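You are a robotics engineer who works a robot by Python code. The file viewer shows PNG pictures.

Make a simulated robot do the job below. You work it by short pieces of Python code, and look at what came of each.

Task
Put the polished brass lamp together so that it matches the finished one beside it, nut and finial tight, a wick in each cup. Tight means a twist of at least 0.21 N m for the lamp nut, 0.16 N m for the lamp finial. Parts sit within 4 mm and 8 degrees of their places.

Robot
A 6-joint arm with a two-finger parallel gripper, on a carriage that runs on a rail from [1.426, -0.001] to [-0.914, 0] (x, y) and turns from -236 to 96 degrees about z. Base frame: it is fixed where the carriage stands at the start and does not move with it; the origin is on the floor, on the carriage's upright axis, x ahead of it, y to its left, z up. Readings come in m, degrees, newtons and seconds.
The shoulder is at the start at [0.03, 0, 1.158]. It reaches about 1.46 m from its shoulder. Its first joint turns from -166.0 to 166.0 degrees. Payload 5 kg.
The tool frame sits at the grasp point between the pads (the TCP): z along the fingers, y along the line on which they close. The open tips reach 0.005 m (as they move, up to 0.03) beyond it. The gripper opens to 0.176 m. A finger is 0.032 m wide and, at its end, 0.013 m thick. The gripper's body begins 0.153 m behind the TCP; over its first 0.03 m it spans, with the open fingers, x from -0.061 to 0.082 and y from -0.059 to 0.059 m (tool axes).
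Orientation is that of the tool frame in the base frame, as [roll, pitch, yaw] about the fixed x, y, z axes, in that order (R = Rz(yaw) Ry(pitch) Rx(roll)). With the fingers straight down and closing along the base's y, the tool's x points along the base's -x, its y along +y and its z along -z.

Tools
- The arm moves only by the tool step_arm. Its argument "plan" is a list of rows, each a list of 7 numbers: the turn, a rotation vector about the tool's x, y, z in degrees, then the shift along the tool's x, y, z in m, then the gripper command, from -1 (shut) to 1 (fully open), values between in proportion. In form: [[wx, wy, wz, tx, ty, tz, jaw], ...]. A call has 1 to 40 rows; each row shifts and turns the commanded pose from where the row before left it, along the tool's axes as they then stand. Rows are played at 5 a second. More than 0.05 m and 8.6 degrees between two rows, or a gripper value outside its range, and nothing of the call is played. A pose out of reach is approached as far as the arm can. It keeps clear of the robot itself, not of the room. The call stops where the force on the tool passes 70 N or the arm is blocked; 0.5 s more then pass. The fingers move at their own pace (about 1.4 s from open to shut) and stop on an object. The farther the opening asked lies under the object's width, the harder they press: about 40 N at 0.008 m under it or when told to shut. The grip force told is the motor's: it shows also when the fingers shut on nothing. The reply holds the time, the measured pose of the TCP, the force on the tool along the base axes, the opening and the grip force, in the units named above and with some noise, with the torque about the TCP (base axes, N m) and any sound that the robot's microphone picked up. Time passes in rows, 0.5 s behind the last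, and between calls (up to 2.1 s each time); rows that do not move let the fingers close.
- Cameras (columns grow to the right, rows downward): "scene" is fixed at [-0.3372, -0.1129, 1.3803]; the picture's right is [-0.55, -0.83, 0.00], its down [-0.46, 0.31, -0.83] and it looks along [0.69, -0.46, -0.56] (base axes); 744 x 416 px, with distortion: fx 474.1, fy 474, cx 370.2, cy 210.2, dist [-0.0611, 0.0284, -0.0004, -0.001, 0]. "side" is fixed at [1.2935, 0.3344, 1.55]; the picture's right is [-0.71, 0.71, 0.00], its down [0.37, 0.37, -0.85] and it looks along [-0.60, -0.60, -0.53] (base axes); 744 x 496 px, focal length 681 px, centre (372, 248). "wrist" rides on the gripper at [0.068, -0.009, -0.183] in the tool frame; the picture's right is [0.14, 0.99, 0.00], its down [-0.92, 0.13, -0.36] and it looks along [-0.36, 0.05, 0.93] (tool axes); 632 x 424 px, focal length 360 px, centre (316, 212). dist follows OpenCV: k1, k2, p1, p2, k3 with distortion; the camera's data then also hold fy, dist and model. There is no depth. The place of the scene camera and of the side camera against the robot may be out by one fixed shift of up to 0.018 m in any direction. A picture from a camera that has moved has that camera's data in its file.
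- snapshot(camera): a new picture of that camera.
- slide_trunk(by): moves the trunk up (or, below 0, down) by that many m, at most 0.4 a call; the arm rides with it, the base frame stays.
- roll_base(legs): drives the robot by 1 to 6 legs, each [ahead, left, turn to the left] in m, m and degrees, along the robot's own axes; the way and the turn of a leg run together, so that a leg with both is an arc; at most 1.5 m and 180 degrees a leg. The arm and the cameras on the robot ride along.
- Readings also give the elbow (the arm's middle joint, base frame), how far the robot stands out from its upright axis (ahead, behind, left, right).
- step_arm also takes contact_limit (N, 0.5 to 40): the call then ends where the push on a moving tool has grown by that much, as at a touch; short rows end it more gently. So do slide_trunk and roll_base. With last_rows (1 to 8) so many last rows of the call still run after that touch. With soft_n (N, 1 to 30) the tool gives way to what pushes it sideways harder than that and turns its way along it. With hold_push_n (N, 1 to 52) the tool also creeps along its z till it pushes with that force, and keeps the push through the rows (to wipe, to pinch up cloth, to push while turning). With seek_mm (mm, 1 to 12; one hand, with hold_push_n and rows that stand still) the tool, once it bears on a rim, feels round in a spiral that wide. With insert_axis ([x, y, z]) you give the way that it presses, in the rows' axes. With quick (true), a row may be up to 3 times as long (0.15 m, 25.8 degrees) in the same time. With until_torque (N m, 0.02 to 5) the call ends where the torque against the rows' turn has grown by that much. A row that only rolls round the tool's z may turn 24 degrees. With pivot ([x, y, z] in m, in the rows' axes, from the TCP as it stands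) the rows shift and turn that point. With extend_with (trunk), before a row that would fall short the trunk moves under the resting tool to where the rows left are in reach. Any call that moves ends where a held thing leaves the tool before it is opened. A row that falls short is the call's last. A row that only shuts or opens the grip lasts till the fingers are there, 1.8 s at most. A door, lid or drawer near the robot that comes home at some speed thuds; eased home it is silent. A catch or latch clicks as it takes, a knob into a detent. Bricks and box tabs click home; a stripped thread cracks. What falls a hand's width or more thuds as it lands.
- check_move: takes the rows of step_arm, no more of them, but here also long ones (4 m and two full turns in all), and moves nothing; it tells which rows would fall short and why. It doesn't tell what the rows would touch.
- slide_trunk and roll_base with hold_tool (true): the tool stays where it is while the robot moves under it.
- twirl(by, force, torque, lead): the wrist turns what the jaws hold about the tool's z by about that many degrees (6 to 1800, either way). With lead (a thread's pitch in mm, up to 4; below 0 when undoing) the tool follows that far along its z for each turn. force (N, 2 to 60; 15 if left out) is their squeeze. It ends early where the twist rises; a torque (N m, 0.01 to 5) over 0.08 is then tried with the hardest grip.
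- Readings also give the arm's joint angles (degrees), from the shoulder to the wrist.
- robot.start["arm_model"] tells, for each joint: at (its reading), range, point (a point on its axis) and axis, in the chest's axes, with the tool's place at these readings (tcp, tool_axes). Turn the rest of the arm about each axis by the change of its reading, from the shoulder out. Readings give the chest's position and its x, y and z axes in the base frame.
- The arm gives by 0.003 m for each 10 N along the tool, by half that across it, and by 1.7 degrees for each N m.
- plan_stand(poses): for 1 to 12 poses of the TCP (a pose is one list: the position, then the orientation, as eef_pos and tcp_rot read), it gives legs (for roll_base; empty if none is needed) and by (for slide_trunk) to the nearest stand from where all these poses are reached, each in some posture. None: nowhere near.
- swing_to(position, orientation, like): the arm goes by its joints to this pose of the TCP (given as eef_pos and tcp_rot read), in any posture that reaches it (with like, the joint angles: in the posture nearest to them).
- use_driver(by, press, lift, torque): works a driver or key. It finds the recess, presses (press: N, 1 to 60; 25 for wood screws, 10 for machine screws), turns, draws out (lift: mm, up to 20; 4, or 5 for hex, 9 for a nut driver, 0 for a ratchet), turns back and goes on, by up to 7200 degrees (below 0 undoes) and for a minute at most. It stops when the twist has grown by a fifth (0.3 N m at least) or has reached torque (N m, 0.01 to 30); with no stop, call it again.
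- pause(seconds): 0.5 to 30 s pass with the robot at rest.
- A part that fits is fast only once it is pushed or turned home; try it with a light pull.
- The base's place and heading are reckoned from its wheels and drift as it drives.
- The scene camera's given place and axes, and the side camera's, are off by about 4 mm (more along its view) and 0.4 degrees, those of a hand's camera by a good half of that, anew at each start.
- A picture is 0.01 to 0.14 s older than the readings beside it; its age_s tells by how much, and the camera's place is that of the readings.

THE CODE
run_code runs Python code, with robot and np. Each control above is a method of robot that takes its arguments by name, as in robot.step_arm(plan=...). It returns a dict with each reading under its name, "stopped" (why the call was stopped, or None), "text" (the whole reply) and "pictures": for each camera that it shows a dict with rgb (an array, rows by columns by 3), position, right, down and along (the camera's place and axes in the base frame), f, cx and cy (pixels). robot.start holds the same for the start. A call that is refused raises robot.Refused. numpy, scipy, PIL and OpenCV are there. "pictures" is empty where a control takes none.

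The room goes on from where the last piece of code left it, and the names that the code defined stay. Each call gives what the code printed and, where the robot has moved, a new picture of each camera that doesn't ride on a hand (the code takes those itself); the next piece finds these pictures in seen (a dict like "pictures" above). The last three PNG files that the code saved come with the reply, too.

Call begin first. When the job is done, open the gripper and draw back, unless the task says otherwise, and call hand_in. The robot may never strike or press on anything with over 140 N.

Request:
begin()

```text
The code runs in /workdir/runs/start0.
time_s: 0.0
eef_pos: [-0.0595, -0.6379, 0.9956]
tcp_rot: [179.9, 0.1, -180.0]
contact_force: [-0.6, 0.9, -0.3]
wrist_torque: [0.0, 0.0, 0.0]
opening: 0.1761
grip_force: 0.1
joint angles: [98.0, 29.1, 0.0, 118.8, 0.0, 32.1, -98.0]
elbow: [-0.0174, -0.3523, 1.704]
trunk travel left (down, up): [-0.125, 0.225]
robot x, y, heading: [0.002, -0.0009, 0.0]
stands out: [1.656, 1.144, 0.344, 0.757]
chest position: [-0.0007, 0.0004, 1.1577]
chest axes: [[1.0, 0.0, 0.0], [0.0, 1.0, 0.0], [0.0, 0.0, 1.0]]
at 0 s; pictures: scene, side
```

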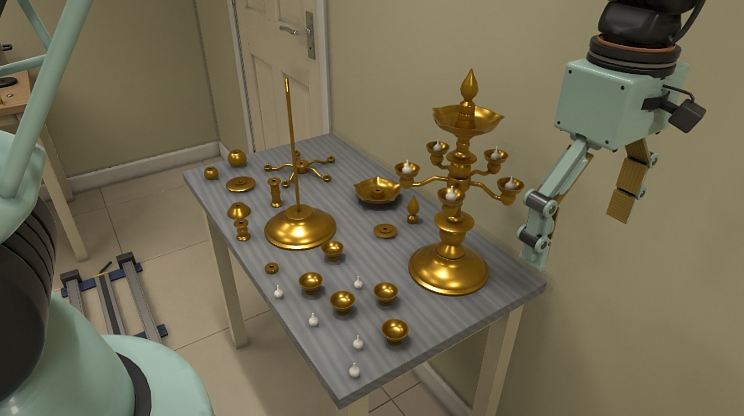

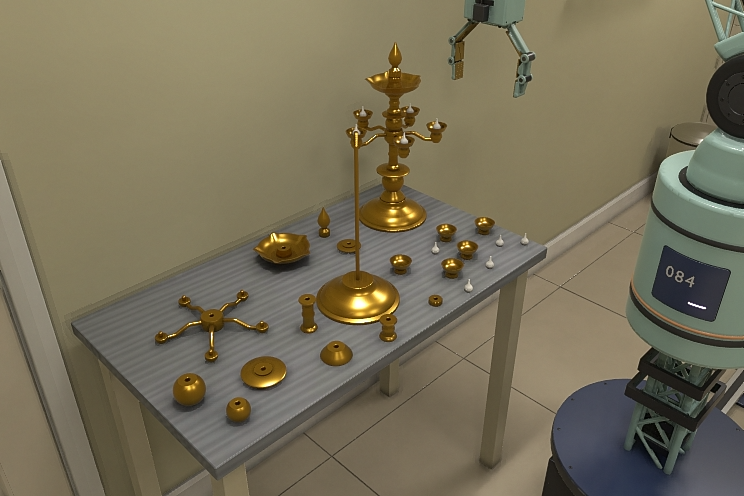

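```python
import json
for k,v in robot.start.items():
    if k!='pictures': print(k, v)
for k,v in robot.start['pictures'].items():
    print(k,{a:b for a,b in v.items() if a!='rgb'})
from PIL import Image
import cv2
def crop(p, box, s, name):
    im=Image.fromarray(p['rgb'] if isinstance(p,dict) else p).crop(box)
    im=im.resize((int(im.width*s),int(im.height*s)),Image.BICUBIC); im.save(name)
P0=robot.start['pictures']
crop(P0['scene'],(180,50,560,400),3,'a.png')
crop(P0['side'],(130,30,560,440),2.6,'b.png')
print([m for m in dir(robot) if not m.startswith('_')])
```

```text
stopped None
text time_s: 0.0
eef_pos: [-0.0595, -0.6379, 0.9956]
tcp_rot: [179.9, 0.1, -180.0]
contact_force: [-0.6, 0.9, -0.3]
wrist_torque: [0.0, 0.0, 0.0]
opening: 0.1761
grip_force: 0.1
joint angles: [98.0, 29.1, 0.0, 118.8, 0.0, 32.1, -98.0]
elbow: [-0.0174, -0.3523, 1.704]
trunk travel left (down, up): [-0.125, 0.225]
robot x, y, heading: [0.002, -0.0009, 0.0]
stands out: [1.656, 1.144, 0.344, 0.757]
chest position: [-0.0007, 0.0004, 1.1577]
chest axes: [[1.0, 0.0, 0.0], [0.0, 1.0, 0.0], [0.0, 0.0, 1.0]]
time_s 0.0
eef_pos [-0.0595, -0.6379, 0.9956]
tcp_rot [179.9, 0.1, -180.0]
contact_force [-0.6, 0.9, -0.3]
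wrist_torque [0.0, 0.0, 0.0]
opening 0.1761
grip_force 0.1
joint angles [98.0, 29.1, 0.0, 118.8, 0.0, 32.1, -98.0]
elbow [-0.0174, -0.3523, 1.704]
trunk travel left (down, up) [-0.125, 0.225]
robot x, y, heading [0.002, -0.0009, 0.0]
stands out [1.656, 1.144, 0.344, 0.757]
chest position [-0.0007, 0.0004, 1.1577]
chest axes [[1.0, 0.0, 0.0], [0.0, 1.0, 0.0], [0.0, 0.0, 1.0]]
arm_model {'at': [98.05, 29.13, 0.0, 118.78, -0.01, 32.08, -98.04], 'range': [[-164.0, 164.0], [-84.0, 118.0], [0.0, 0.0], [2.0, 147.0], [-164.0, 164.0], [-115.0, 115.0], [-172.0, 172.0]], 'point': [[0.03, 0.0, -0.178], [0.03, 0.0, 0.0], [0.0167, -0.094, 0.1702], [-0.0198, -0.3521, 0.5455], [-0.0363, -0.469, 0.4419], [-0.0601, -0.6372, 0.1709], [-0.0601, -0.6372, 0.1009]], 'axis': [[0.0, 0.0, -1.0], [0.9902, -0.14, 0.0], [0.0, 0.0, 0.0], [0.9902, -0.14, 0.0], [-0.0744, -0.5259, -0.8473], [0.9902, -0.1398, -0.0001], [-0.0001, 0.0, -1.0]], 'slides': [False, False, False, False, False, False, False], 'tcp': [-0.0601, -0.6372, -0.1621], 'tool_axes': [[-1.0, -0.0001, 0.0001], [-0.0001, 1.0, 0.0], [-0.0001, 0.0, -1.0]]}
scene {'position': array([-0.3372, -0.1129,  1.3803]), 'right': array([-0.5547, -0.8321,  0.    ]), 'down': array([-0.4621,  0.308 , -0.8316]), 'along': array([ 0.692 , -0.4613, -0.5554]), 'f': 474.1, 'cx': 370.2, 'cy': 210.2, 'fy': 474.0, 'dist': array([-0.0611,  0.0284, -0.0004, -0.001 ,  0.    ]), 'model': 'radial', 'age_s': 0.027}
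wrist {'position': array([-0.1274, -0.6464,  1.179 ]), 'right': array([-0.1373,  0.9905, -0.0017]), 'down': array([0.9227, 0.1285, 0.3634]), 'along': array([ 0.3601,  0.0483, -0.9317]), 'f': 360.3, 'cx': 316.0, 'cy': 212.0, 'age_s': 0.022}
side {'position': array([1.2935, 0.3344, 1.55  ]), 'right': array([-0.7073,  0.7069,  0.    ]), 'down': array([ 0.3741,  0.3743, -0.8485]), 'along': array([-0.5998, -0.6001, -0.5292]), 'f': 681.4, 'cx': 372.0, 'cy': 248.0, 'age_s': 0.031}
['Refused', 'start']
at 0 s; pictures: a.png, b.png
```

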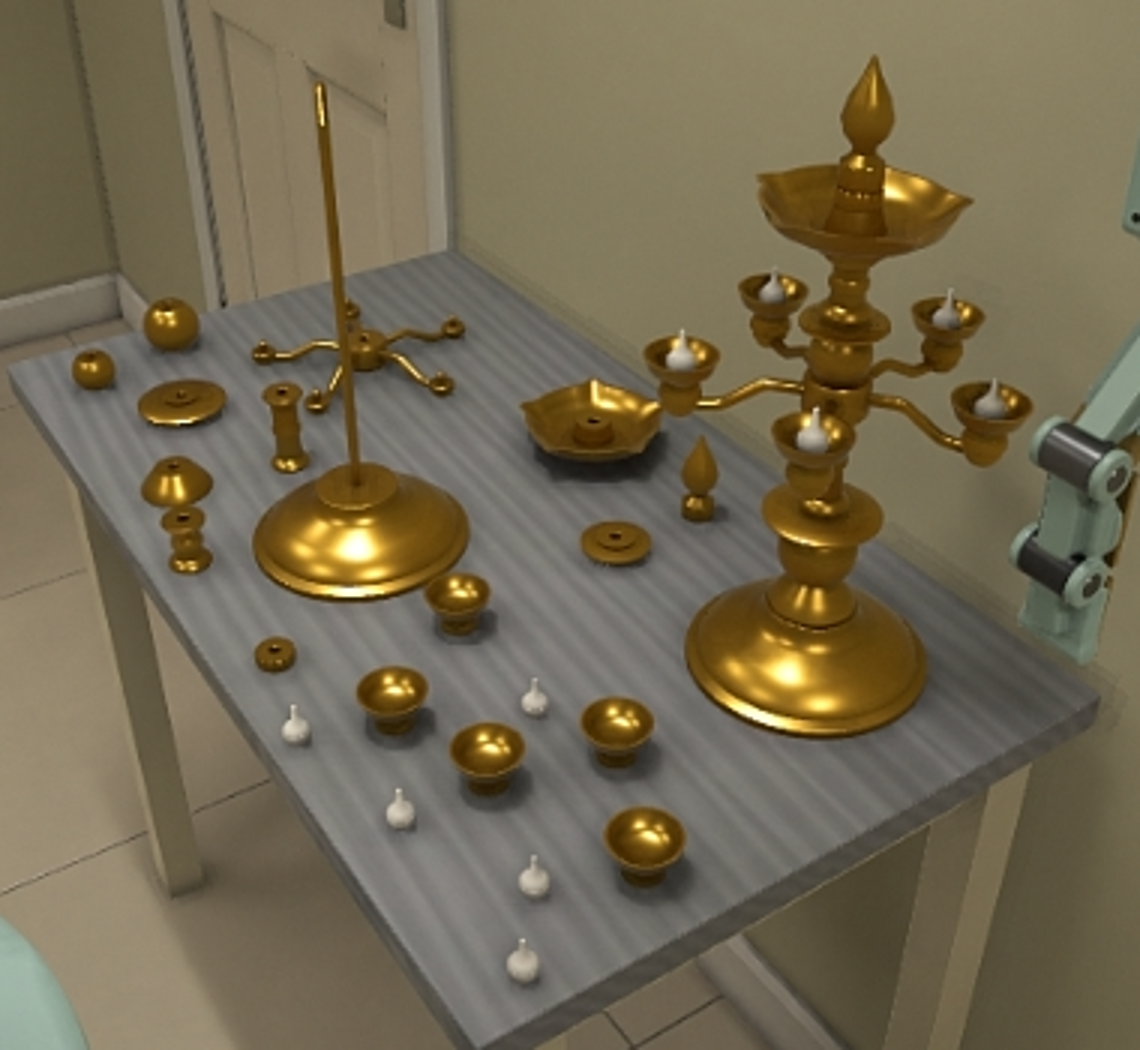

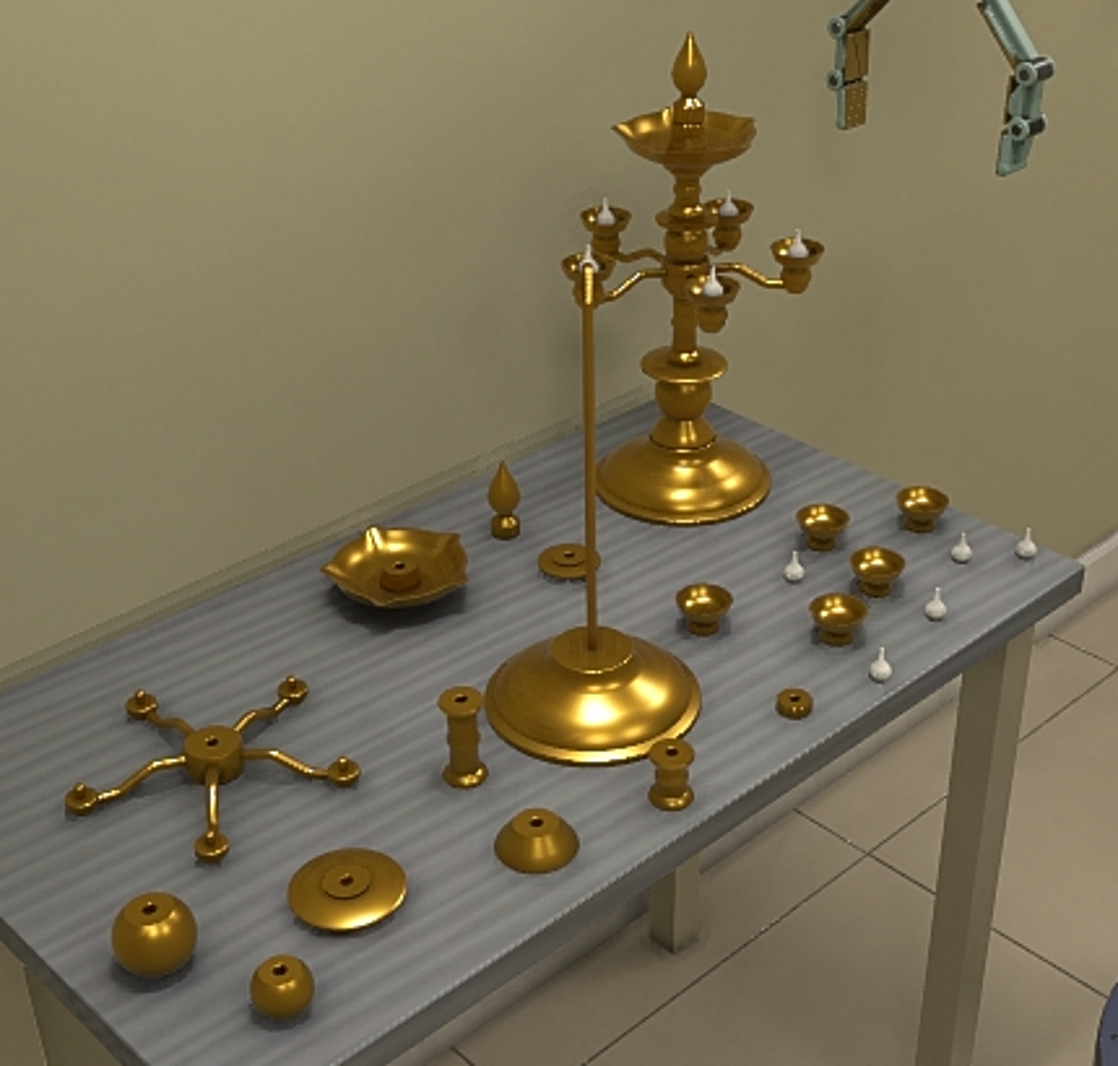

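```python
from scipy.spatial.transform import Rotation as Rot
from PIL import ImageDraw
np.set_printoptions(precision=4, suppress=True, linewidth=160)
def camR(c): return np.array([c['right'],c['down'],c['along']],float)
def ray(c,u,v):
    fy=c.get('fy',c['f'])
    if c.get('dist') is not None:
        K=np.array([[c['f'],0,c['cx']],[0,fy,c['cy']],[0,0,1]])
        x,y=cv2.undistortPoints(np.array([[[u,v]]],float),K,np.array(c['dist'],float))[0,0]
    else: x,y=(u-c['cx'])/c['f'],(v-c['cy'])/fy
    d=camR(c).T@np.array([x,y,1.]); return np.array(c['position'],float), d/np.linalg.norm(d)
def proj(c,P):
    P=np.atleast_2d(np.array(P,float)); q=(P-np.array(c['position']))@camR(c).T
    x,y=q[:,0]/q[:,2],q[:,1]/q[:,2]
    if c.get('dist') is not None:
        k1,k2,p1,p2,k3=c['dist']; r2=x*x+y*y; s=1+k1*r2+k2*r2**2+k3*r2**3
        x,y=x*s+2*p1*x*y+p2*(r2+2*x*x), y*s+p1*(r2+2*y*y)+2*p2*x*y
    return np.stack([c['f']*x+c['cx'],c.get('fy',c['f'])*y+c['cy']],1)
def tri(obs):
    A=np.zeros((3,3));b=np.zeros(3);rs=[]
    for c,u,v in obs:
        o,d=ray(c,u,v);M=np.eye(3)-np.outer(d,d);A+=M;b+=M@o;rs.append((o,M))
    p=np.linalg.solve(A,b)
    return p,[round(float(np.linalg.norm(M@(p-o)))*1000,1) for o,M in rs]
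def onz(c,u,v,z):
    o,d=ray(c,u,v); return o+d*(z-o[2])/d[2]
sa=lambda u,v:(P0['scene'],180+u/3,50+v/3)
sb=lambda u,v:(P0['side'],130+u/2.6,30+v/2.6)
pts={'rodtop':((320,84),(588,268)),'rodbase':((356,483),(592,648)),'reffinial':((874,56),(690,33)),'finial':((701,435),(503,461)),
'ballL':((169,305),(150,908)),'ballS':((92,356),(279,969)),'discL':((181,394),(346,880)),'discS':((615,537),(568,555)),'cone':((174,465),(537,821)),
'spoolL':((283,390),(460,697)),'spoolS':((183,516),(672,751)),'nut':((275,648),(794,697)),'dish':((593,422),(399,566)),'spider':((366,338),(211,742)),
'wick1':((295,706),(881,648)),'wick2':((400,790),(936,587)),'wick3':((534,856),(962,533)),'wick4':((522,939),(1028,528)),'wick5':((534,679),(794,551)),
'cup1':((457,592),(705,600)),'cup2':((392,688),(838,610)),'cup3':((487,745),(877,563)),'cup4':((618,720),(822,520)),'cup5':((644,832),(922,501)),
'corner':((478,1048),(1083,570))}
R0={}
for k,(a,b) in pts.items():
    R0[k],e=tri([sa(*a),sb(*b)]); print(k,R0[k],e)
r=robot.snapshot(camera='wrist'); print(r.keys())
Image.fromarray(r['pictures']['wrist']['rgb']).save('a.png')
```

```text
rodtop [ 0.5142 -0.4841  1.0834] [1.4, 1.4]
rodbase [ 0.515  -0.4831  0.7698] [2.4, 2.4]
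reffinial [ 0.2104 -0.6774  1.1467] [1.3, 1.3]
finial [ 0.3927 -0.7236  0.7942] [2.7, 2.7]
ballL [ 0.9111 -0.4787  0.761 ] [4.4, 4.4]
ballS [ 0.877  -0.3886  0.7472] [4.0, 4.0]
discL [ 0.788  -0.4395  0.7323] [3.6, 3.6]
discS [ 0.391  -0.642   0.7303] [3.4, 3.4]
cone [ 0.6618 -0.3864  0.7417] [2.5, 2.5]
spoolL [ 0.6464 -0.4834  0.7901] [3.1, 3.1]
spoolS [ 0.5569 -0.3572  0.7625] [1.9, 1.9]
nut [ 0.4115 -0.3644  0.7317] [1.8, 1.8]
dish [ 0.523  -0.7119  0.7454] [4.1, 4.1]
spider [ 0.7737 -0.6208  0.7427] [3.8, 3.8]
wick1 [ 0.3306 -0.3443  0.7489] [1.3, 1.3]
wick2 [ 0.2274 -0.3666  0.7491] [2.0, 2.0]
wick3 [ 0.1385 -0.4054  0.7487] [0.9, 0.9]
wick4 [ 0.0919 -0.3682  0.7499] [1.0, 1.0]
wick5 [ 0.2676 -0.4883  0.749 ] [2.1, 2.1]
cup1 [ 0.3774 -0.4921  0.7478] [1.3, 1.3]
cup2 [ 0.3114 -0.4046  0.7484] [0.8, 0.8]
cup3 [ 0.2305 -0.4285  0.7486] [0.0, 0.0]
cup4 [ 0.205  -0.5108  0.7467] [0.2, 0.2]
cup5 [ 0.117  -0.4669  0.7489] [0.7, 0.7]
corner [ 0.0671 -0.3234  0.716 ] [0.3, 0.3]
dict_keys(['stopped', 'text', 'taken', 'pictures'])
at 0 s; pictures: a.png
```

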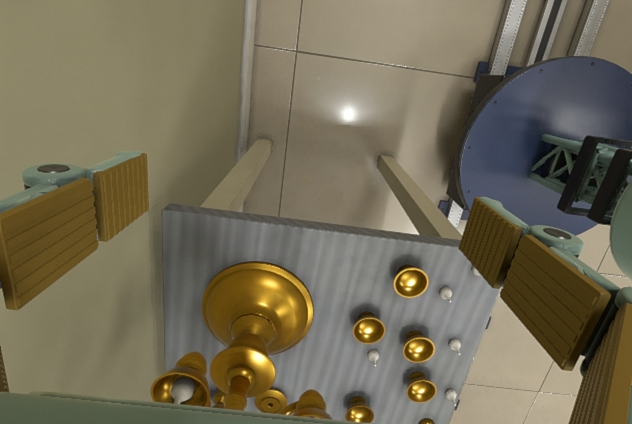

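```python
from scipy.optimize import least_squares
AM=robot.start['arm_model']
JI=[0,1,3,4,5,6]
def fk(q, chest=None, pts=False):
    # q: 7 joint angles; chest-frame result
    R=np.eye(3); t=np.zeros(3); out=[]
    for i in JI:
        a=np.array(AM['axis'][i]); a=a/np.linalg.norm(a); p=np.array(AM['point'][i])
        out.append(R@p+t)
        Ri=Rot.from_rotvec(a*np.radians(q[i]-AM['at'][i])).as_matrix()
        t=R@(p-Ri@p)+t; R=R@Ri
    P=R@np.array(AM['tcp'])+t; Rt=R@np.array(AM['tool_axes']).T
    if chest is None: chest=CH
    if pts: return P+chest,Rt,np.array(out)+chest
    return P+chest,Rt
CH=np.array(robot.start['chest position'])
def ik(p,R,q0=None,chest=None):
    q0=np.array(S['joint angles'] if q0 is None else q0,float)
    def f(x):
        q=q0.copy(); q[JI]=x; P,Rt=fk(q,chest)
        return np.r_[(P-p)*1000, np.degrees(Rot.from_matrix(R.T@Rt).as_rotvec())*3]
    s=least_squares(f,q0[JI]); q=q0.copy(); q[JI]=s.x
    ok=all(AM['range'][i][0]<=q[i]<=AM['range'][i][1] for i in JI) and s.cost<0.1
    return q.round(1),ok
S=dict(robot.start)
def pose(r=None):
    r=S if r is None else r
    return np.array(r['eef_pos'],float),Rot.from_euler('xyz',r['tcp_rot'],degrees=True).as_matrix()
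def TR(head,tilt,camtop=True):
    # tool z: tilt (deg) from straight down, leaning toward heading 'head'; camtop: tool x points to heading/up
    h=np.array([np.cos(np.radians(head)),np.sin(np.radians(head)),0]); t=np.radians(tilt)
    z=h*np.sin(t)+np.array([0,0,-1])*np.cos(t); x=h*np.cos(t)+np.array([0,0,1])*np.sin(t)
    if not camtop: x=-x
    return np.stack([x,np.cross(z,x),z],1)
def eul(R): return Rot.from_matrix(R).as_euler('xyz',degrees=True)
JAW=1.0
def rows_to(p0,R0,p1,R1,jaw,ds=0.03,da=6,n=None):
    rv=Rot.from_matrix(R0.T@R1).as_rotvec()
    if n is None: n=max(1,int(np.ceil(np.linalg.norm(p1-p0)/ds)),int(np.ceil(np.degrees(np.linalg.norm(rv))/da)))
    rows=[];R=R0
    for i in range(n):
        rows.append([*np.degrees(rv/n),*(R.T@(p1-p0)/n),jaw]); R=R@Rot.from_rotvec(rv/n).as_matrix()
    return [[float(x) for x in r] for r in rows]
def brief(r):
    print('t',r.get('time_s'),'p',r['eef_pos'],'rot',r['tcp_rot'],'F',r['contact_force'],'T',r['wrist_torque'],'open',r['opening'],'grip',r['grip_force'],'stop',r['stopped'])
    for l in r['text'].split('\n'):
        if not any(l.startswith(k) for k in ['time_s','eef_pos','tcp_rot','contact_force','wrist_torque','opening','grip_force','joint angles','elbow','trunk travel','robot x','stands out','chest']): print('   >',l)
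def upd(r,v=True):
    global S,CH
    S=r; CH=np.array(r['chest position'])
    if v: brief(r)
    return r
print(fk(S['joint angles']),pose())
for name,p,R in [('rod low',[0.515,-0.483,0.78],TR(-45,45)),('rod top',[0.515,-0.483,1.11],TR(-45,45)),('ballL',[0.911,-0.479,0.74],TR(-30,45)),('cone',[0.66,-0.386,0.73],TR(-30,45)),
  ('up',[-0.06,-0.55,1.25],pose()[1]),('wick4',[0.09,-0.368,0.73],TR(-80,0)),('top',[0.515,-0.483,1.15],TR(-45,0)),('look',[0.4,-0.45,1.25],TR(180,0))]:
    print(name,ik(np.array(p),R))
p,R=pose()
print(robot.check_move(plan=rows_to(p,R,np.array([-0.06,-0.55,1.25]),R,1))['text'])
```

```text
(array([-0.0602, -0.6366,  0.9958]), array([[-1.    , -0.0001,  0.    ],
       [-0.0001,  1.    ,  0.0002],
       [-0.    ,  0.0002, -1.    ]])) (array([-0.0595, -0.6379,  0.9956]), array([[-1.    , -0.    ,  0.0017],
       [-0.    ,  1.    ,  0.0017],
       [-0.0017,  0.0017, -1.    ]]))
rod low (array([  44.8,   57.1,    0. ,  143.1,    0.2,  -65.2, -179.9]), False)
rod top (array([  44.8,   17. ,    0. ,  141.2,    0.4,  -23.2, -180.2]), False)
ballL (array([  28.1,   62.7,    0. ,  101.6,    2.8,  -29.3, -181.1]), False)
cone (array([  32.2,   61.3,    0. ,  134.8,   -1.8,  -61.1, -180.7]), False)
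up (array([ 99.3,   8.1,   0. , 114. ,   0.1,  58. , -99.3]), np.True_)
wick4 (array([  80.6,   54.4,    0. ,  153.6,    0. ,  -28. , -180.6]), False)
top (array([  44.9,   22.4,    0. ,  106.1,    0. ,   51.4, -179.9]), False)
look (array([ 50.5,  10.1,   0. , 111.3,   0. ,  58.6, -50.5]), np.True_)
every row is in reach
at 0 s; pictures: scene, side
```

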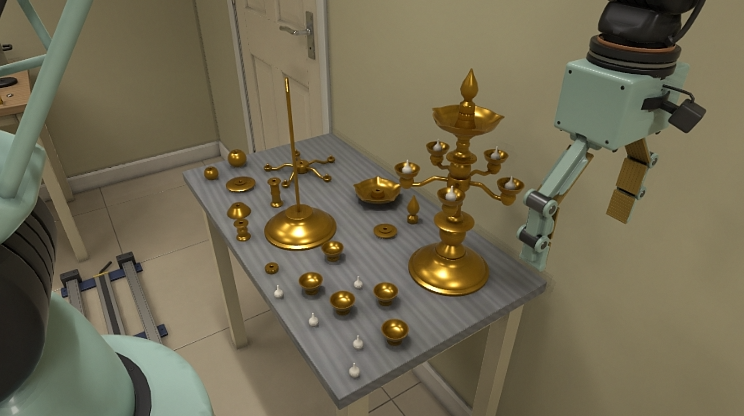

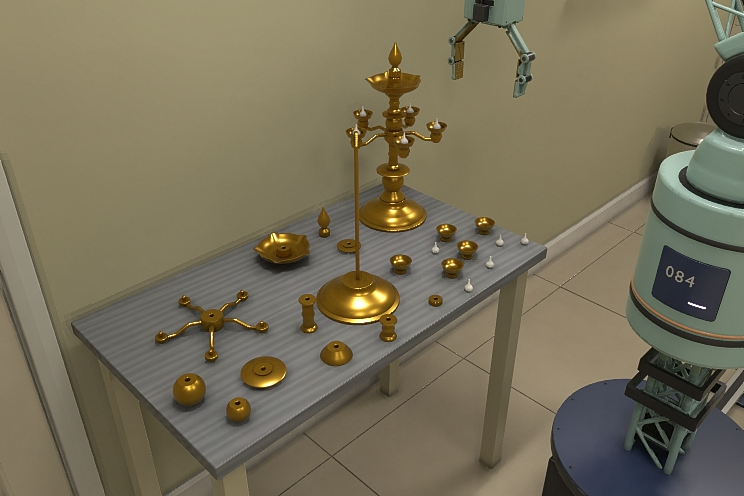

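```python
PICS={}
def snap(name=None,save=None,s=1.6):
    r=robot.snapshot(camera='wrist'); c=dict(r['pictures']['wrist']); c['tp'],c['tR']=pose()
    if name: PICS[name]=c
    if save: crop(c,(0,0,632,424),s,save)
    return c
def go(p1,R1=None,jaw=None,ds=0.03,da=6,v=True,check=True,hold=0,**kw):
    global JAW
    if jaw is not None: JAW=jaw
    p0,R0=pose(); p1=np.array(p1,float); R1=R0 if R1 is None else R1
    rows=rows_to(p0,R0,p1,R1,JAW,ds,da)+[[0,0,0,0,0,0,JAW]]*hold
    assert len(rows)<=40, len(rows)
    if check:
        t=robot.check_move(plan=rows)['text']
        if 'every row is in reach' not in t: raise RuntimeError(t)
    r=upd(robot.step_arm(plan=rows,**kw),v)
    p,R=pose()
    if v: print('   err mm',((p-p1)*1000).round(1),'deg',np.degrees(Rot.from_matrix(R@R1.T).as_rotvec()).round(2),'q',r['joint angles'])
    return r
R1=TR(-20,45,False); print(ik(np.array([-0.02,-0.58,1.0]),R1))
go([-0.02,-0.58,1.0],R1)
c=snap('ref1','a.png',2)
```

```text
(array([ 118.4,   33.4,    0. ,  130.6,   67.2,   49.4, -158.9]), np.True_)
t 2.3 p [-0.0196, -0.5789, 1.0003] rot [-179.5, 44.5, 160.4] F [-0.3, 0.5, 0.9] T [-0.01, 0.02, -0.01] open 0.1761 grip 0.0 stop None
   > joints allow a turn about the tool's z of: [330.0, -10.0]
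   err mm [0.4 1.1 0.3] deg [-0.16  0.59  0.05] q [118.4, 33.2, 0.0, 130.9, 67.4, 48.9, -159.4]
at 2 s; pictures: scene, side, a.png
```

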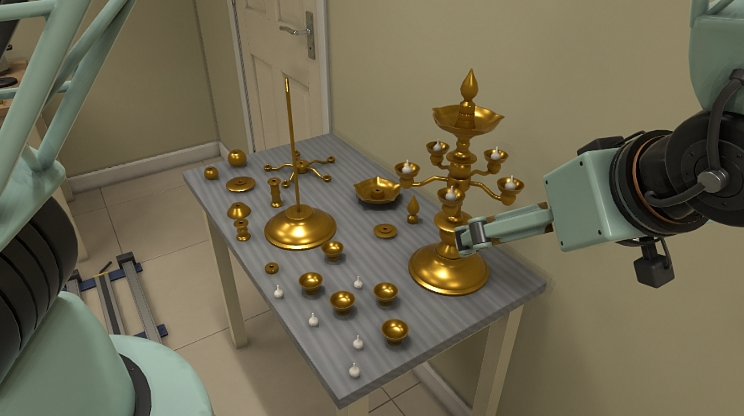

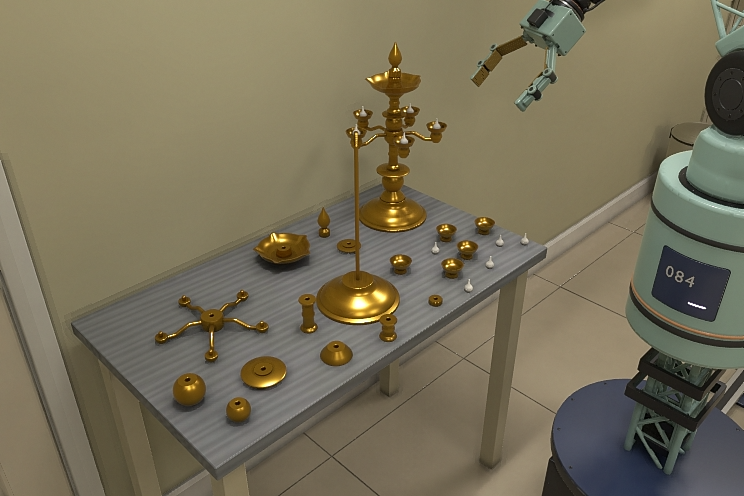

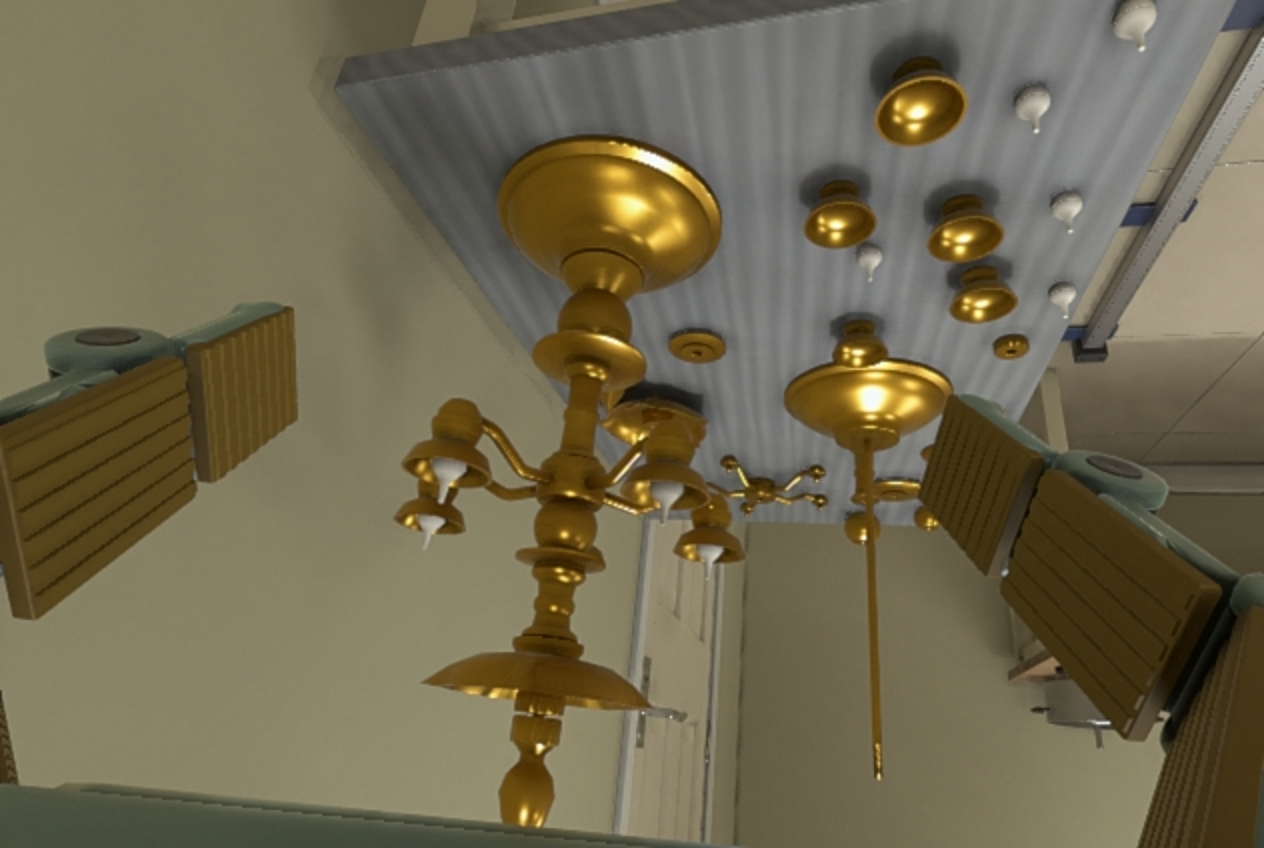

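```python
def rect(c,axis,z0,z1,hw,ppm=3000,grid=True,step=0.01):
    a=np.array([axis[0],axis[1],0.]); d=a-np.array(c['position']); d[2]=0; d/=np.linalg.norm(d); rgt=np.array([d[1],-d[0],0])
    us=np.arange(-hw,hw,1/ppm); zs=np.arange(z1,z0,-1/ppm)
    U,Z=np.meshgrid(us,zs); Pw=a+U[...,None]*rgt+Z[...,None]*np.array([0,0,1.])
    uv=proj(c,Pw.reshape(-1,3)).reshape(*U.shape,2).astype(np.float32)
    im=Image.fromarray(cv2.remap(c['rgb'],uv[...,0]-PO,uv[...,1]-PO,cv2.INTER_CUBIC))
    if grid:
        dr=ImageDraw.Draw(im)
        for z in np.arange(np.ceil(z0/step)*step,z1,step):
            y=(z1-z)*ppm; dr.line([(0,y),(14,y)],fill=(255,0,0)); dr.text((16,y-5),'%.3f'%z,fill=(255,255,255))
        for u in np.arange(-np.floor(hw/step)*step,hw,step):
            x=(u+hw)*ppm; dr.line([(x,im.height-(20 if abs(u)<1e-6 else 8)),(x,im.height)],fill=(255,0,0)); dr.line([(x,0),(x,(20 if abs(u)<1e-6 else 8))],fill=(255,0,0))
    return im
PO=0.0
def hcat(ims,name=None):
    ims=[Image.fromarray(i) if isinstance(i,np.ndarray) else i for i in ims]
    o=Image.new('RGB',(sum(i.width for i in ims),max(i.height for i in ims)));x=0
    for i in ims:o.paste(i,(x,0));x+=i.width
    if name:o.save(name)
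    return o
def vcat(ims,name=None):
    o=Image.new('RGB',(max(i.width for i in ims),sum(i.height for i in ims)));y=0
    for i in ims:o.paste(i,(0,y));y+=i.height
    if name:o.save(name)
    return o
upd(robot.pause(seconds=1))
R1=TR(-25,62,False)
go([0.015,-0.58,1.03],R1,hold=3); c1=snap('ref2')
go([0.015,-0.58,0.87],R1,hold=3); c2=snap('ref3')
ax=(0.2104,-0.6774)
rect(c1,ax,0.93,1.16,0.14,4000).save('a.png')
rect(c2,ax,0.70,0.98,0.14,4000).save('b.png')
```

```text
t 3.3 p [-0.02, -0.5788, 1.0] rot [-179.8, 44.7, 160.5] F [0.6, 0.0, -0.2] T [0.02, -0.04, -0.01] open 0.1761 grip 0.1 stop None
   > mean force: [-0.05, 0.02, -0.03]
t 5.0 p [0.0154, -0.5814, 1.0297] rot [179.9, 62.2, 154.6] F [-0.3, 0.7, -0.4] T [0.0, 0.07, -0.02] open 0.1761 grip 0.1 stop None
   > mean force: [0.29, -0.06, 0.12]
   > joints allow a turn about the tool's z of: [340.0, 0.0]
   err mm [ 0.4 -1.4 -0.3] deg [-0.04 -0.2  -0.31] q [121.8, 37.4, 0.0, 135.2, 79.7, 63.3, -171.7]
Traceback (most recent call last):
  File "code5", line 30, in <module>
    go([0.015,-0.58,0.87],R1,hold=3); c2=snap('ref3')
    ~~^^^^^^^^^^^^^^^^^^^^^^^^^^^^^^
  File "code4", line 16, in go
    if 'every row is in reach' not in t: raise RuntimeError(t)
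                                         ^^^^^^^^^^^^^^^^^^^^^
RuntimeError: would fall short: row 1, 2, 3, 4, 5, 6 (row 1: joint 6 at its end (1 is at the shoulder); short by 0.01 m and 1.0 degrees; another posture of the arm reaches the last pose; with extend_with the robot looks for a place from which the rows are in reach)
at 5 s; pictures: scene, side
```

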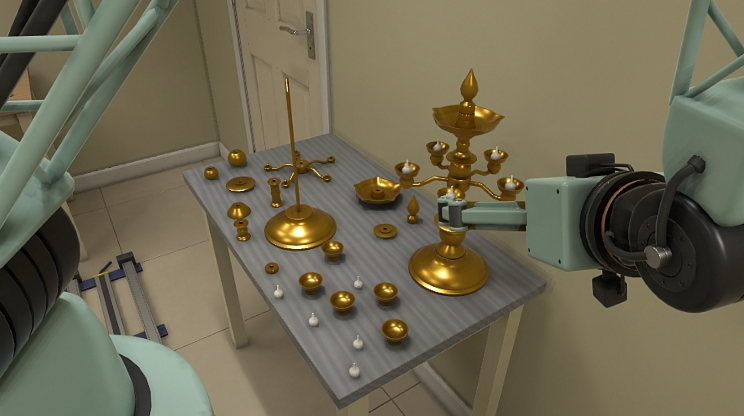

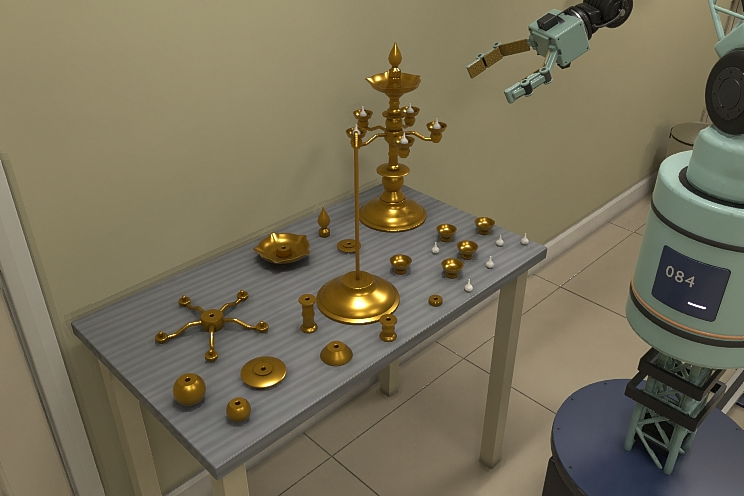

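```python
upd(robot.slide_trunk(by=-0.12)); upd(robot.pause(seconds=1)); c2=snap('ref3')
ax=(0.2104,-0.6774)
rect(c1,ax,0.93,1.16,0.14,4000).save('a.png')
rect(c2,ax,0.70,0.98,0.14,4000).save('b.png')
print(S['trunk travel left (down, up)'])
```

```text
t 7.0 p [0.0143, -0.5808, 0.9105] rot [179.9, 62.3, 154.5] F [-0.3, 0.4, -0.1] T [0.0, -0.04, 0.01] open 0.1761 grip 0.1 stop None
t 8.0 p [0.0144, -0.5807, 0.9102] rot [179.9, 62.2, 154.5] F [-0.7, -0.7, 0.0] T [0.05, -0.03, 0.0] open 0.1761 grip 0.0 stop None
   > mean force: [-0.17, 0.19, 0.07]
[-0.005, 0.345]
at 8 s; pictures: scene, side, a.png, b.png
```

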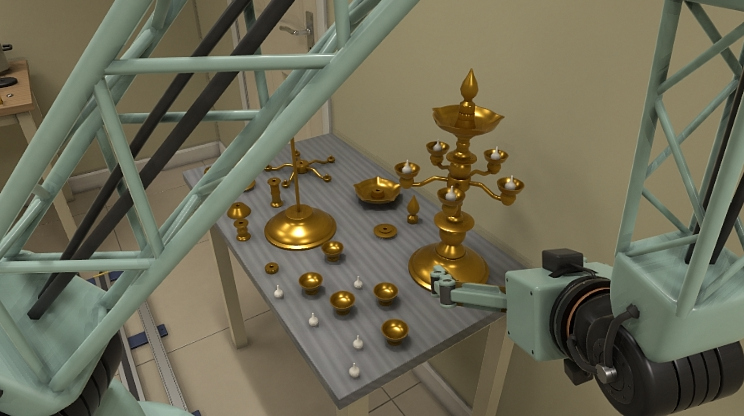

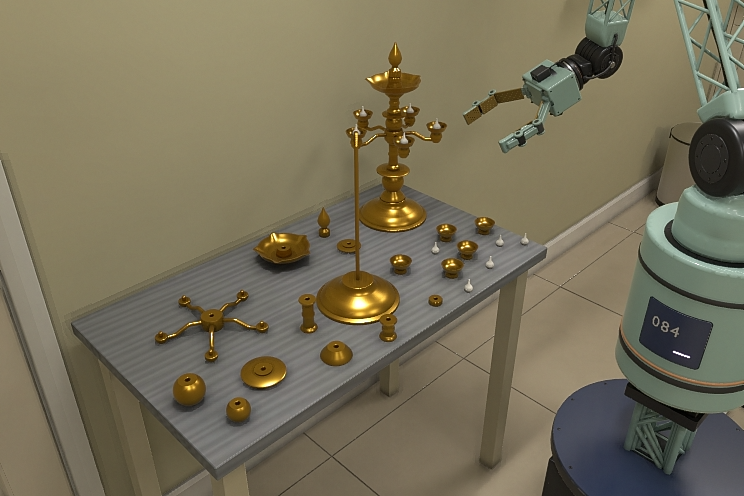

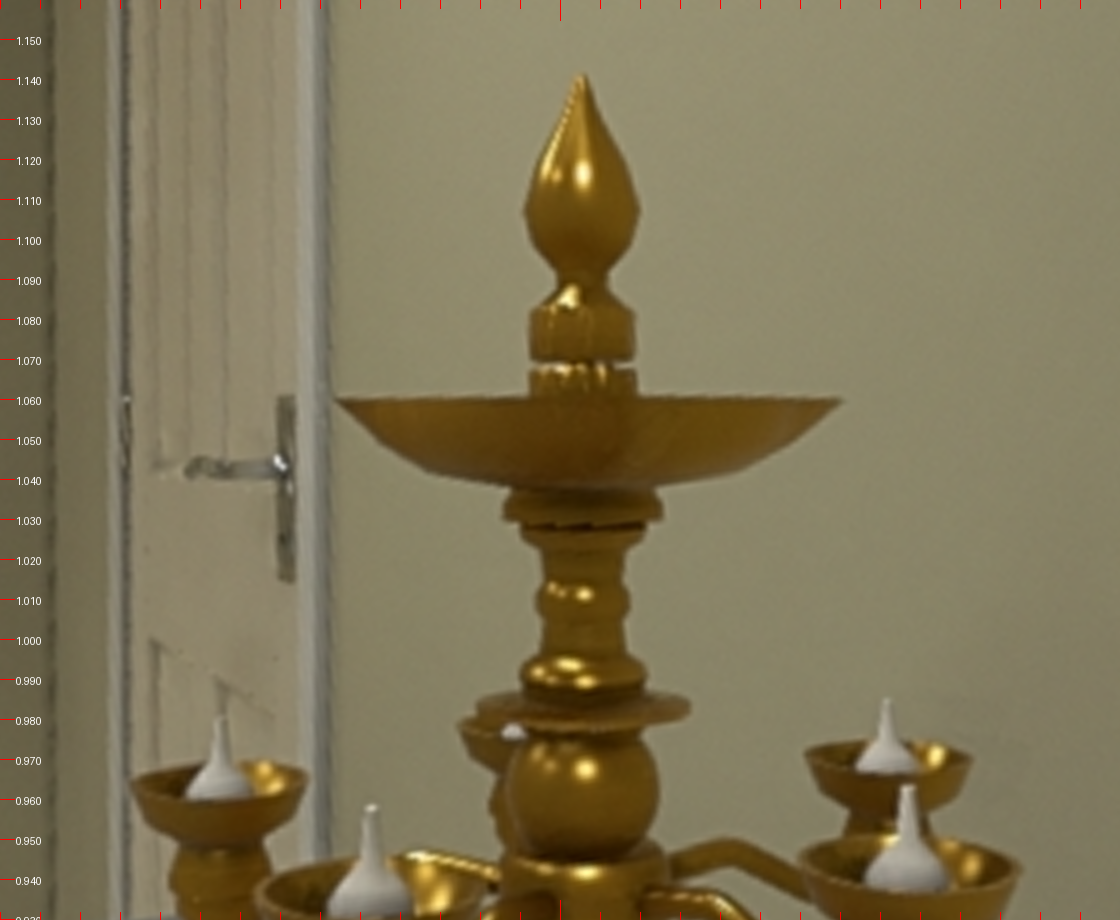

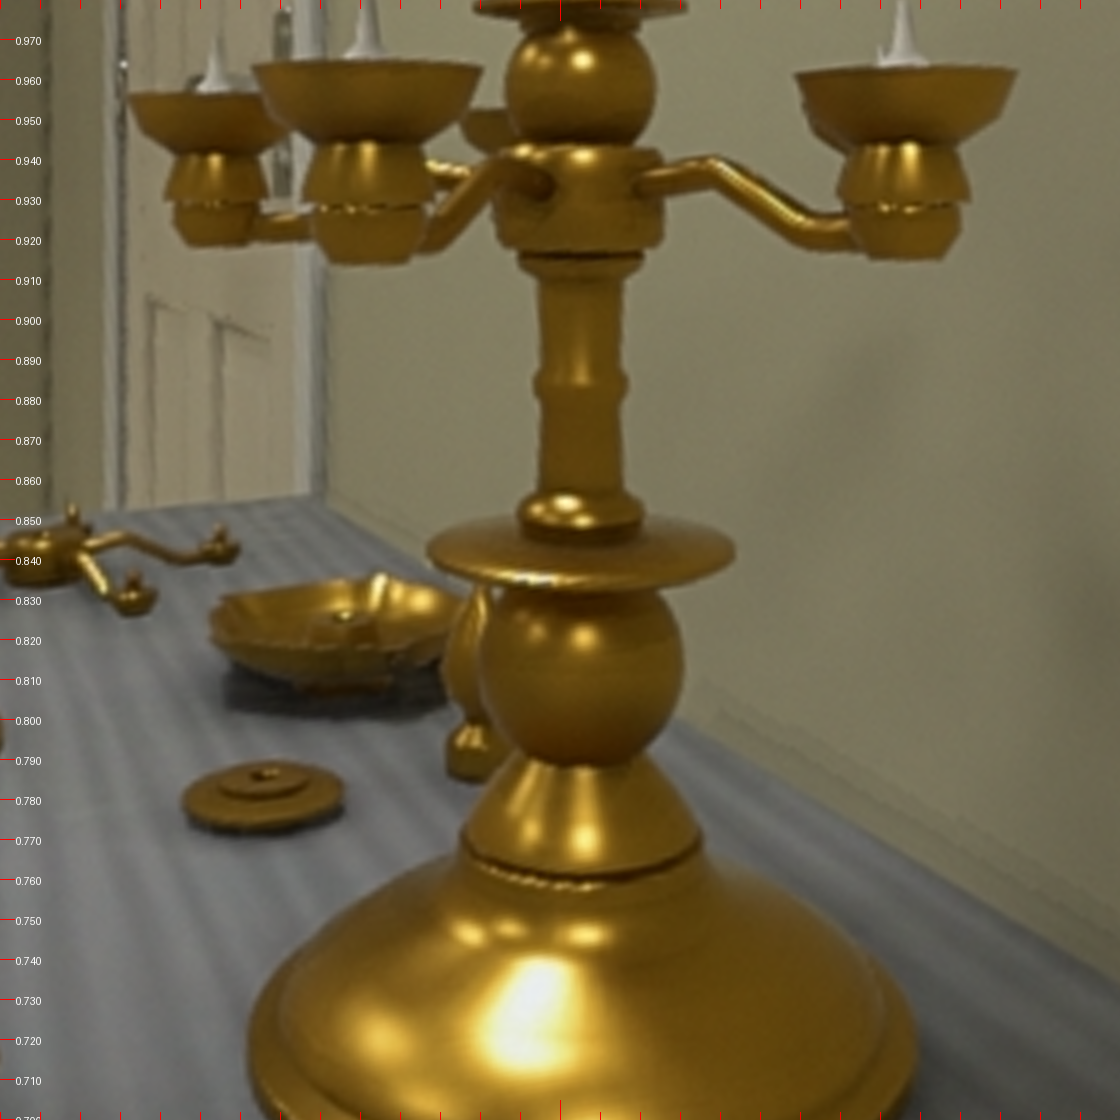

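```python
upd(robot.slide_trunk(by=0.32))
go([0.28,-0.45,1.23],TR(-20,0,False),hold=4); snap('s1','a.png',1.6)
go([0.55,-0.50,1.2],TR(-20,0,False),hold=4); snap('s2','b.png',1.6)
print(S['trunk travel left (down, up)'],S['chest position'])
```

```text
t 12.4 p [0.0167, -0.5804, 1.2308] rot [179.9, 62.0, 154.7] F [1.0, 0.1, -0.5] T [0.02, 0.03, -0.04] open 0.1761 grip 0.0 stop None
t 15.7 p [0.2782, -0.4515, 1.2295] rot [-180.0, 0.4, 159.9] F [0.2, 0.5, -0.2] T [-0.03, 0.03, 0.01] open 0.1761 grip 0.2 stop None
   > mean force: [0.17, 0.42, 0.33]
   > joints allow a turn about the tool's z of: [210.0, -130.0]
   err mm [-1.8 -1.5 -0.5] deg [-0.14 -0.38 -0.1 ] q [61.4, 18.7, 0.0, 133.2, 0.4, 27.7, -41.7]
t 18.6 p [0.5488, -0.4988, 1.1996] rot [-180.0, -0.2, 159.8] F [0.0, 0.9, 0.0] T [0.0, 0.0, -0.01] open 0.1761 grip 0.0 stop None
   > mean force: [0.82, -0.04, -0.14]
   > joints allow a turn about the tool's z of: [190.0, -150.0]
   err mm [-1.2  1.2 -0.4] deg [ 0.07  0.19 -0.2 ] q [43.7, 33.3, 0.0, 108.5, -0.3, 38.3, -23.3]
[-0.325, 0.025] [-0.0005, 0.0002, 1.3553]
at 19 s; pictures: scene, side, a.png, b.png
```

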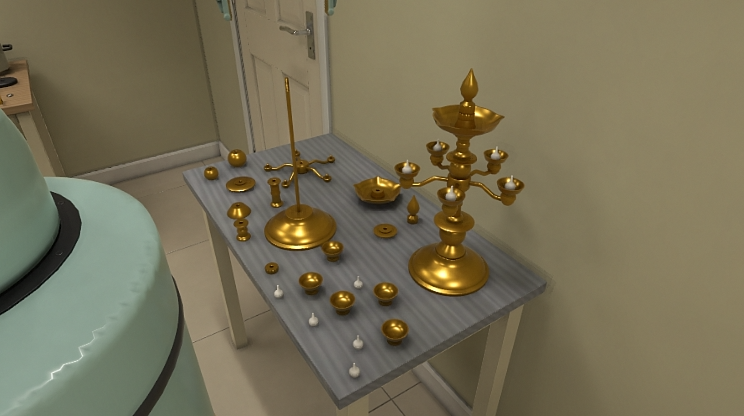

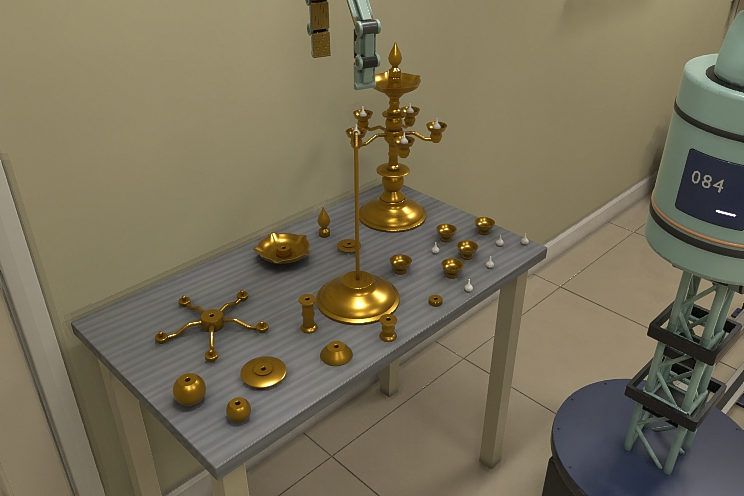

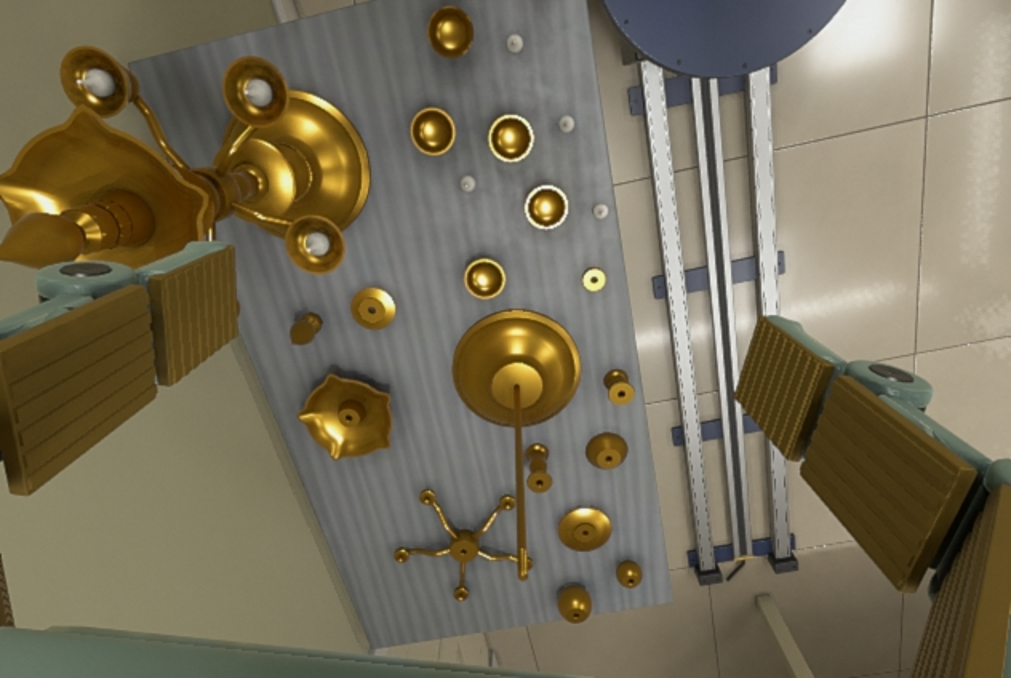

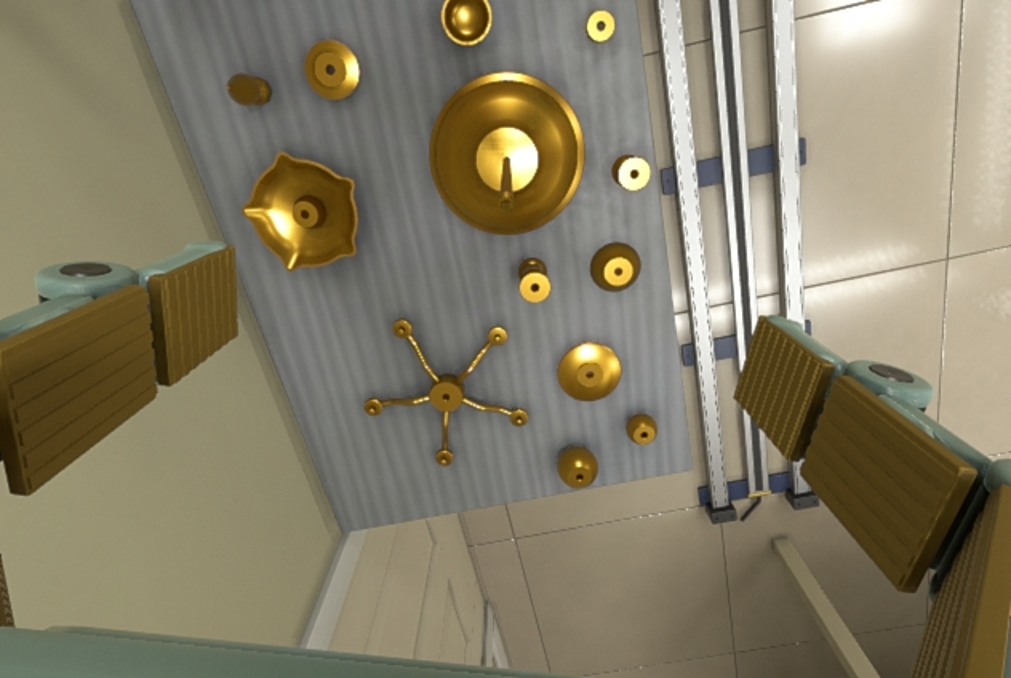

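```python
for i in range(6):
    r=robot.pause(seconds=0.5); print(r['eef_pos'],r['tcp_rot'],r['joint angles'],r['chest position'],fk(r['joint angles'],np.array(r['chest position']))[0])
for i in range(4):
    r=robot.step_arm(plan=[[0,0,0,0,0,0,1]]); print(r['eef_pos'],r['tcp_rot'],r['joint angles'],r['chest position'])
upd(r)
for k in ['s1','s2','ref1','ref2','ref3']:
    c=PICS[k]; print(k,c['tR'].T@(c['position']-c['tp']),(camR(c)@c['tR']).round(4).tolist())
```

```text
[0.5488, -0.4988, 1.1996] [-180.0, -0.1, 159.8] [43.7, 33.3, 0.0, 108.5, -0.3, 38.3, -23.3] [-0.0005, 0.0002, 1.3553] [ 0.5492 -0.4979  1.1987]
[0.5488, -0.4988, 1.1995] [-180.0, -0.1, 159.8] [43.7, 33.3, 0.0, 108.5, -0.3, 38.3, -23.3] [-0.0005, 0.0002, 1.3553] [ 0.5492 -0.4979  1.1987]
[0.5488, -0.4988, 1.1995] [-180.0, -0.1, 159.8] [43.7, 33.3, 0.0, 108.5, -0.3, 38.3, -23.3] [-0.0005, 0.0002, 1.3553] [ 0.5492 -0.4979  1.1987]
[0.5488, -0.4988, 1.1995] [-180.0, -0.1, 159.8] [43.7, 33.3, 0.0, 108.5, -0.3, 38.3, -23.3] [-0.0005, 0.0002, 1.3553] [ 0.5492 -0.4979  1.1987]
[0.5488, -0.4988, 1.1995] [-180.0, -0.1, 159.8] [43.7, 33.3, 0.0, 108.5, -0.3, 38.3, -23.3] [-0.0005, 0.0002, 1.3553] [ 0.5492 -0.4979  1.1987]
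[0.5488, -0.4988, 1.1995] [-180.0, -0.1, 159.8] [43.7, 33.3, 0.0, 108.5, -0.3, 38.3, -23.3] [-0.0005, 0.0002, 1.3553] [ 0.5492 -0.4979  1.1987]
[0.5488, -0.4988, 1.1995] [-180.0, -0.1, 159.8] [43.7, 33.3, 0.0, 108.5, -0.3, 38.3, -23.3] [-0.0005, 0.0002, 1.3553]
[0.5488, -0.4988, 1.1995] [-180.0, -0.1, 159.8] [43.7, 33.3, 0.0, 108.5, -0.3, 38.3, -23.3] [-0.0005, 0.0002, 1.3553]
[0.5488, -0.4988, 1.1995] [-180.0, -0.1, 159.8] [43.7, 33.3, 0.0, 108.5, -0.3, 38.3, -23.3] [-0.0005, 0.0002, 1.3553]
[0.5488, -0.4988, 1.1995] [-180.0, -0.1, 159.8] [43.7, 33.3, 0.0, 108.5, -0.3, 38.3, -23.3] [-0.0005, 0.0002, 1.3553]
t 22.8 p [0.5488, -0.4988, 1.1995] rot [-180.0, -0.1, 159.8] F [0.3, -0.3, 0.9] T [0.01, 0.02, 0.01] open 0.1761 grip 0.1 stop None
   > mean force: [-0.18, -0.81, -0.52]
   > joints allow a turn about the tool's z of: [190.0, -150.0]
s1 [ 0.0686 -0.0091 -0.1833] [[0.1382, 0.9904, 0.0023], [-0.9229, 0.1297, -0.3624], [-0.3591, 0.0479, 0.932]]
s2 [ 0.0667 -0.0096 -0.1827] [[0.138, 0.9905, 0.0026], [-0.9229, 0.1296, -0.3625], [-0.3594, 0.0476, 0.9321]]
ref1 [ 0.0675 -0.0093 -0.1825] [[0.1389, 0.9903, -0.0001], [-0.9223, 0.1293, -0.3642], [-0.3606, 0.0506, 0.9313]]
ref2 [ 0.0673 -0.0095 -0.1844] [[0.1393, 0.9903, -0.0011], [-0.923, 0.1295, -0.3624], [-0.3587, 0.0515, 0.9321]]
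ref3 [ 0.0685 -0.0095 -0.1825] [[0.1389, 0.9903, -0.0033], [-0.9231, 0.1283, -0.3625], [-0.3586, 0.0535, 0.932]]
at 23 s; pictures: scene, side
```

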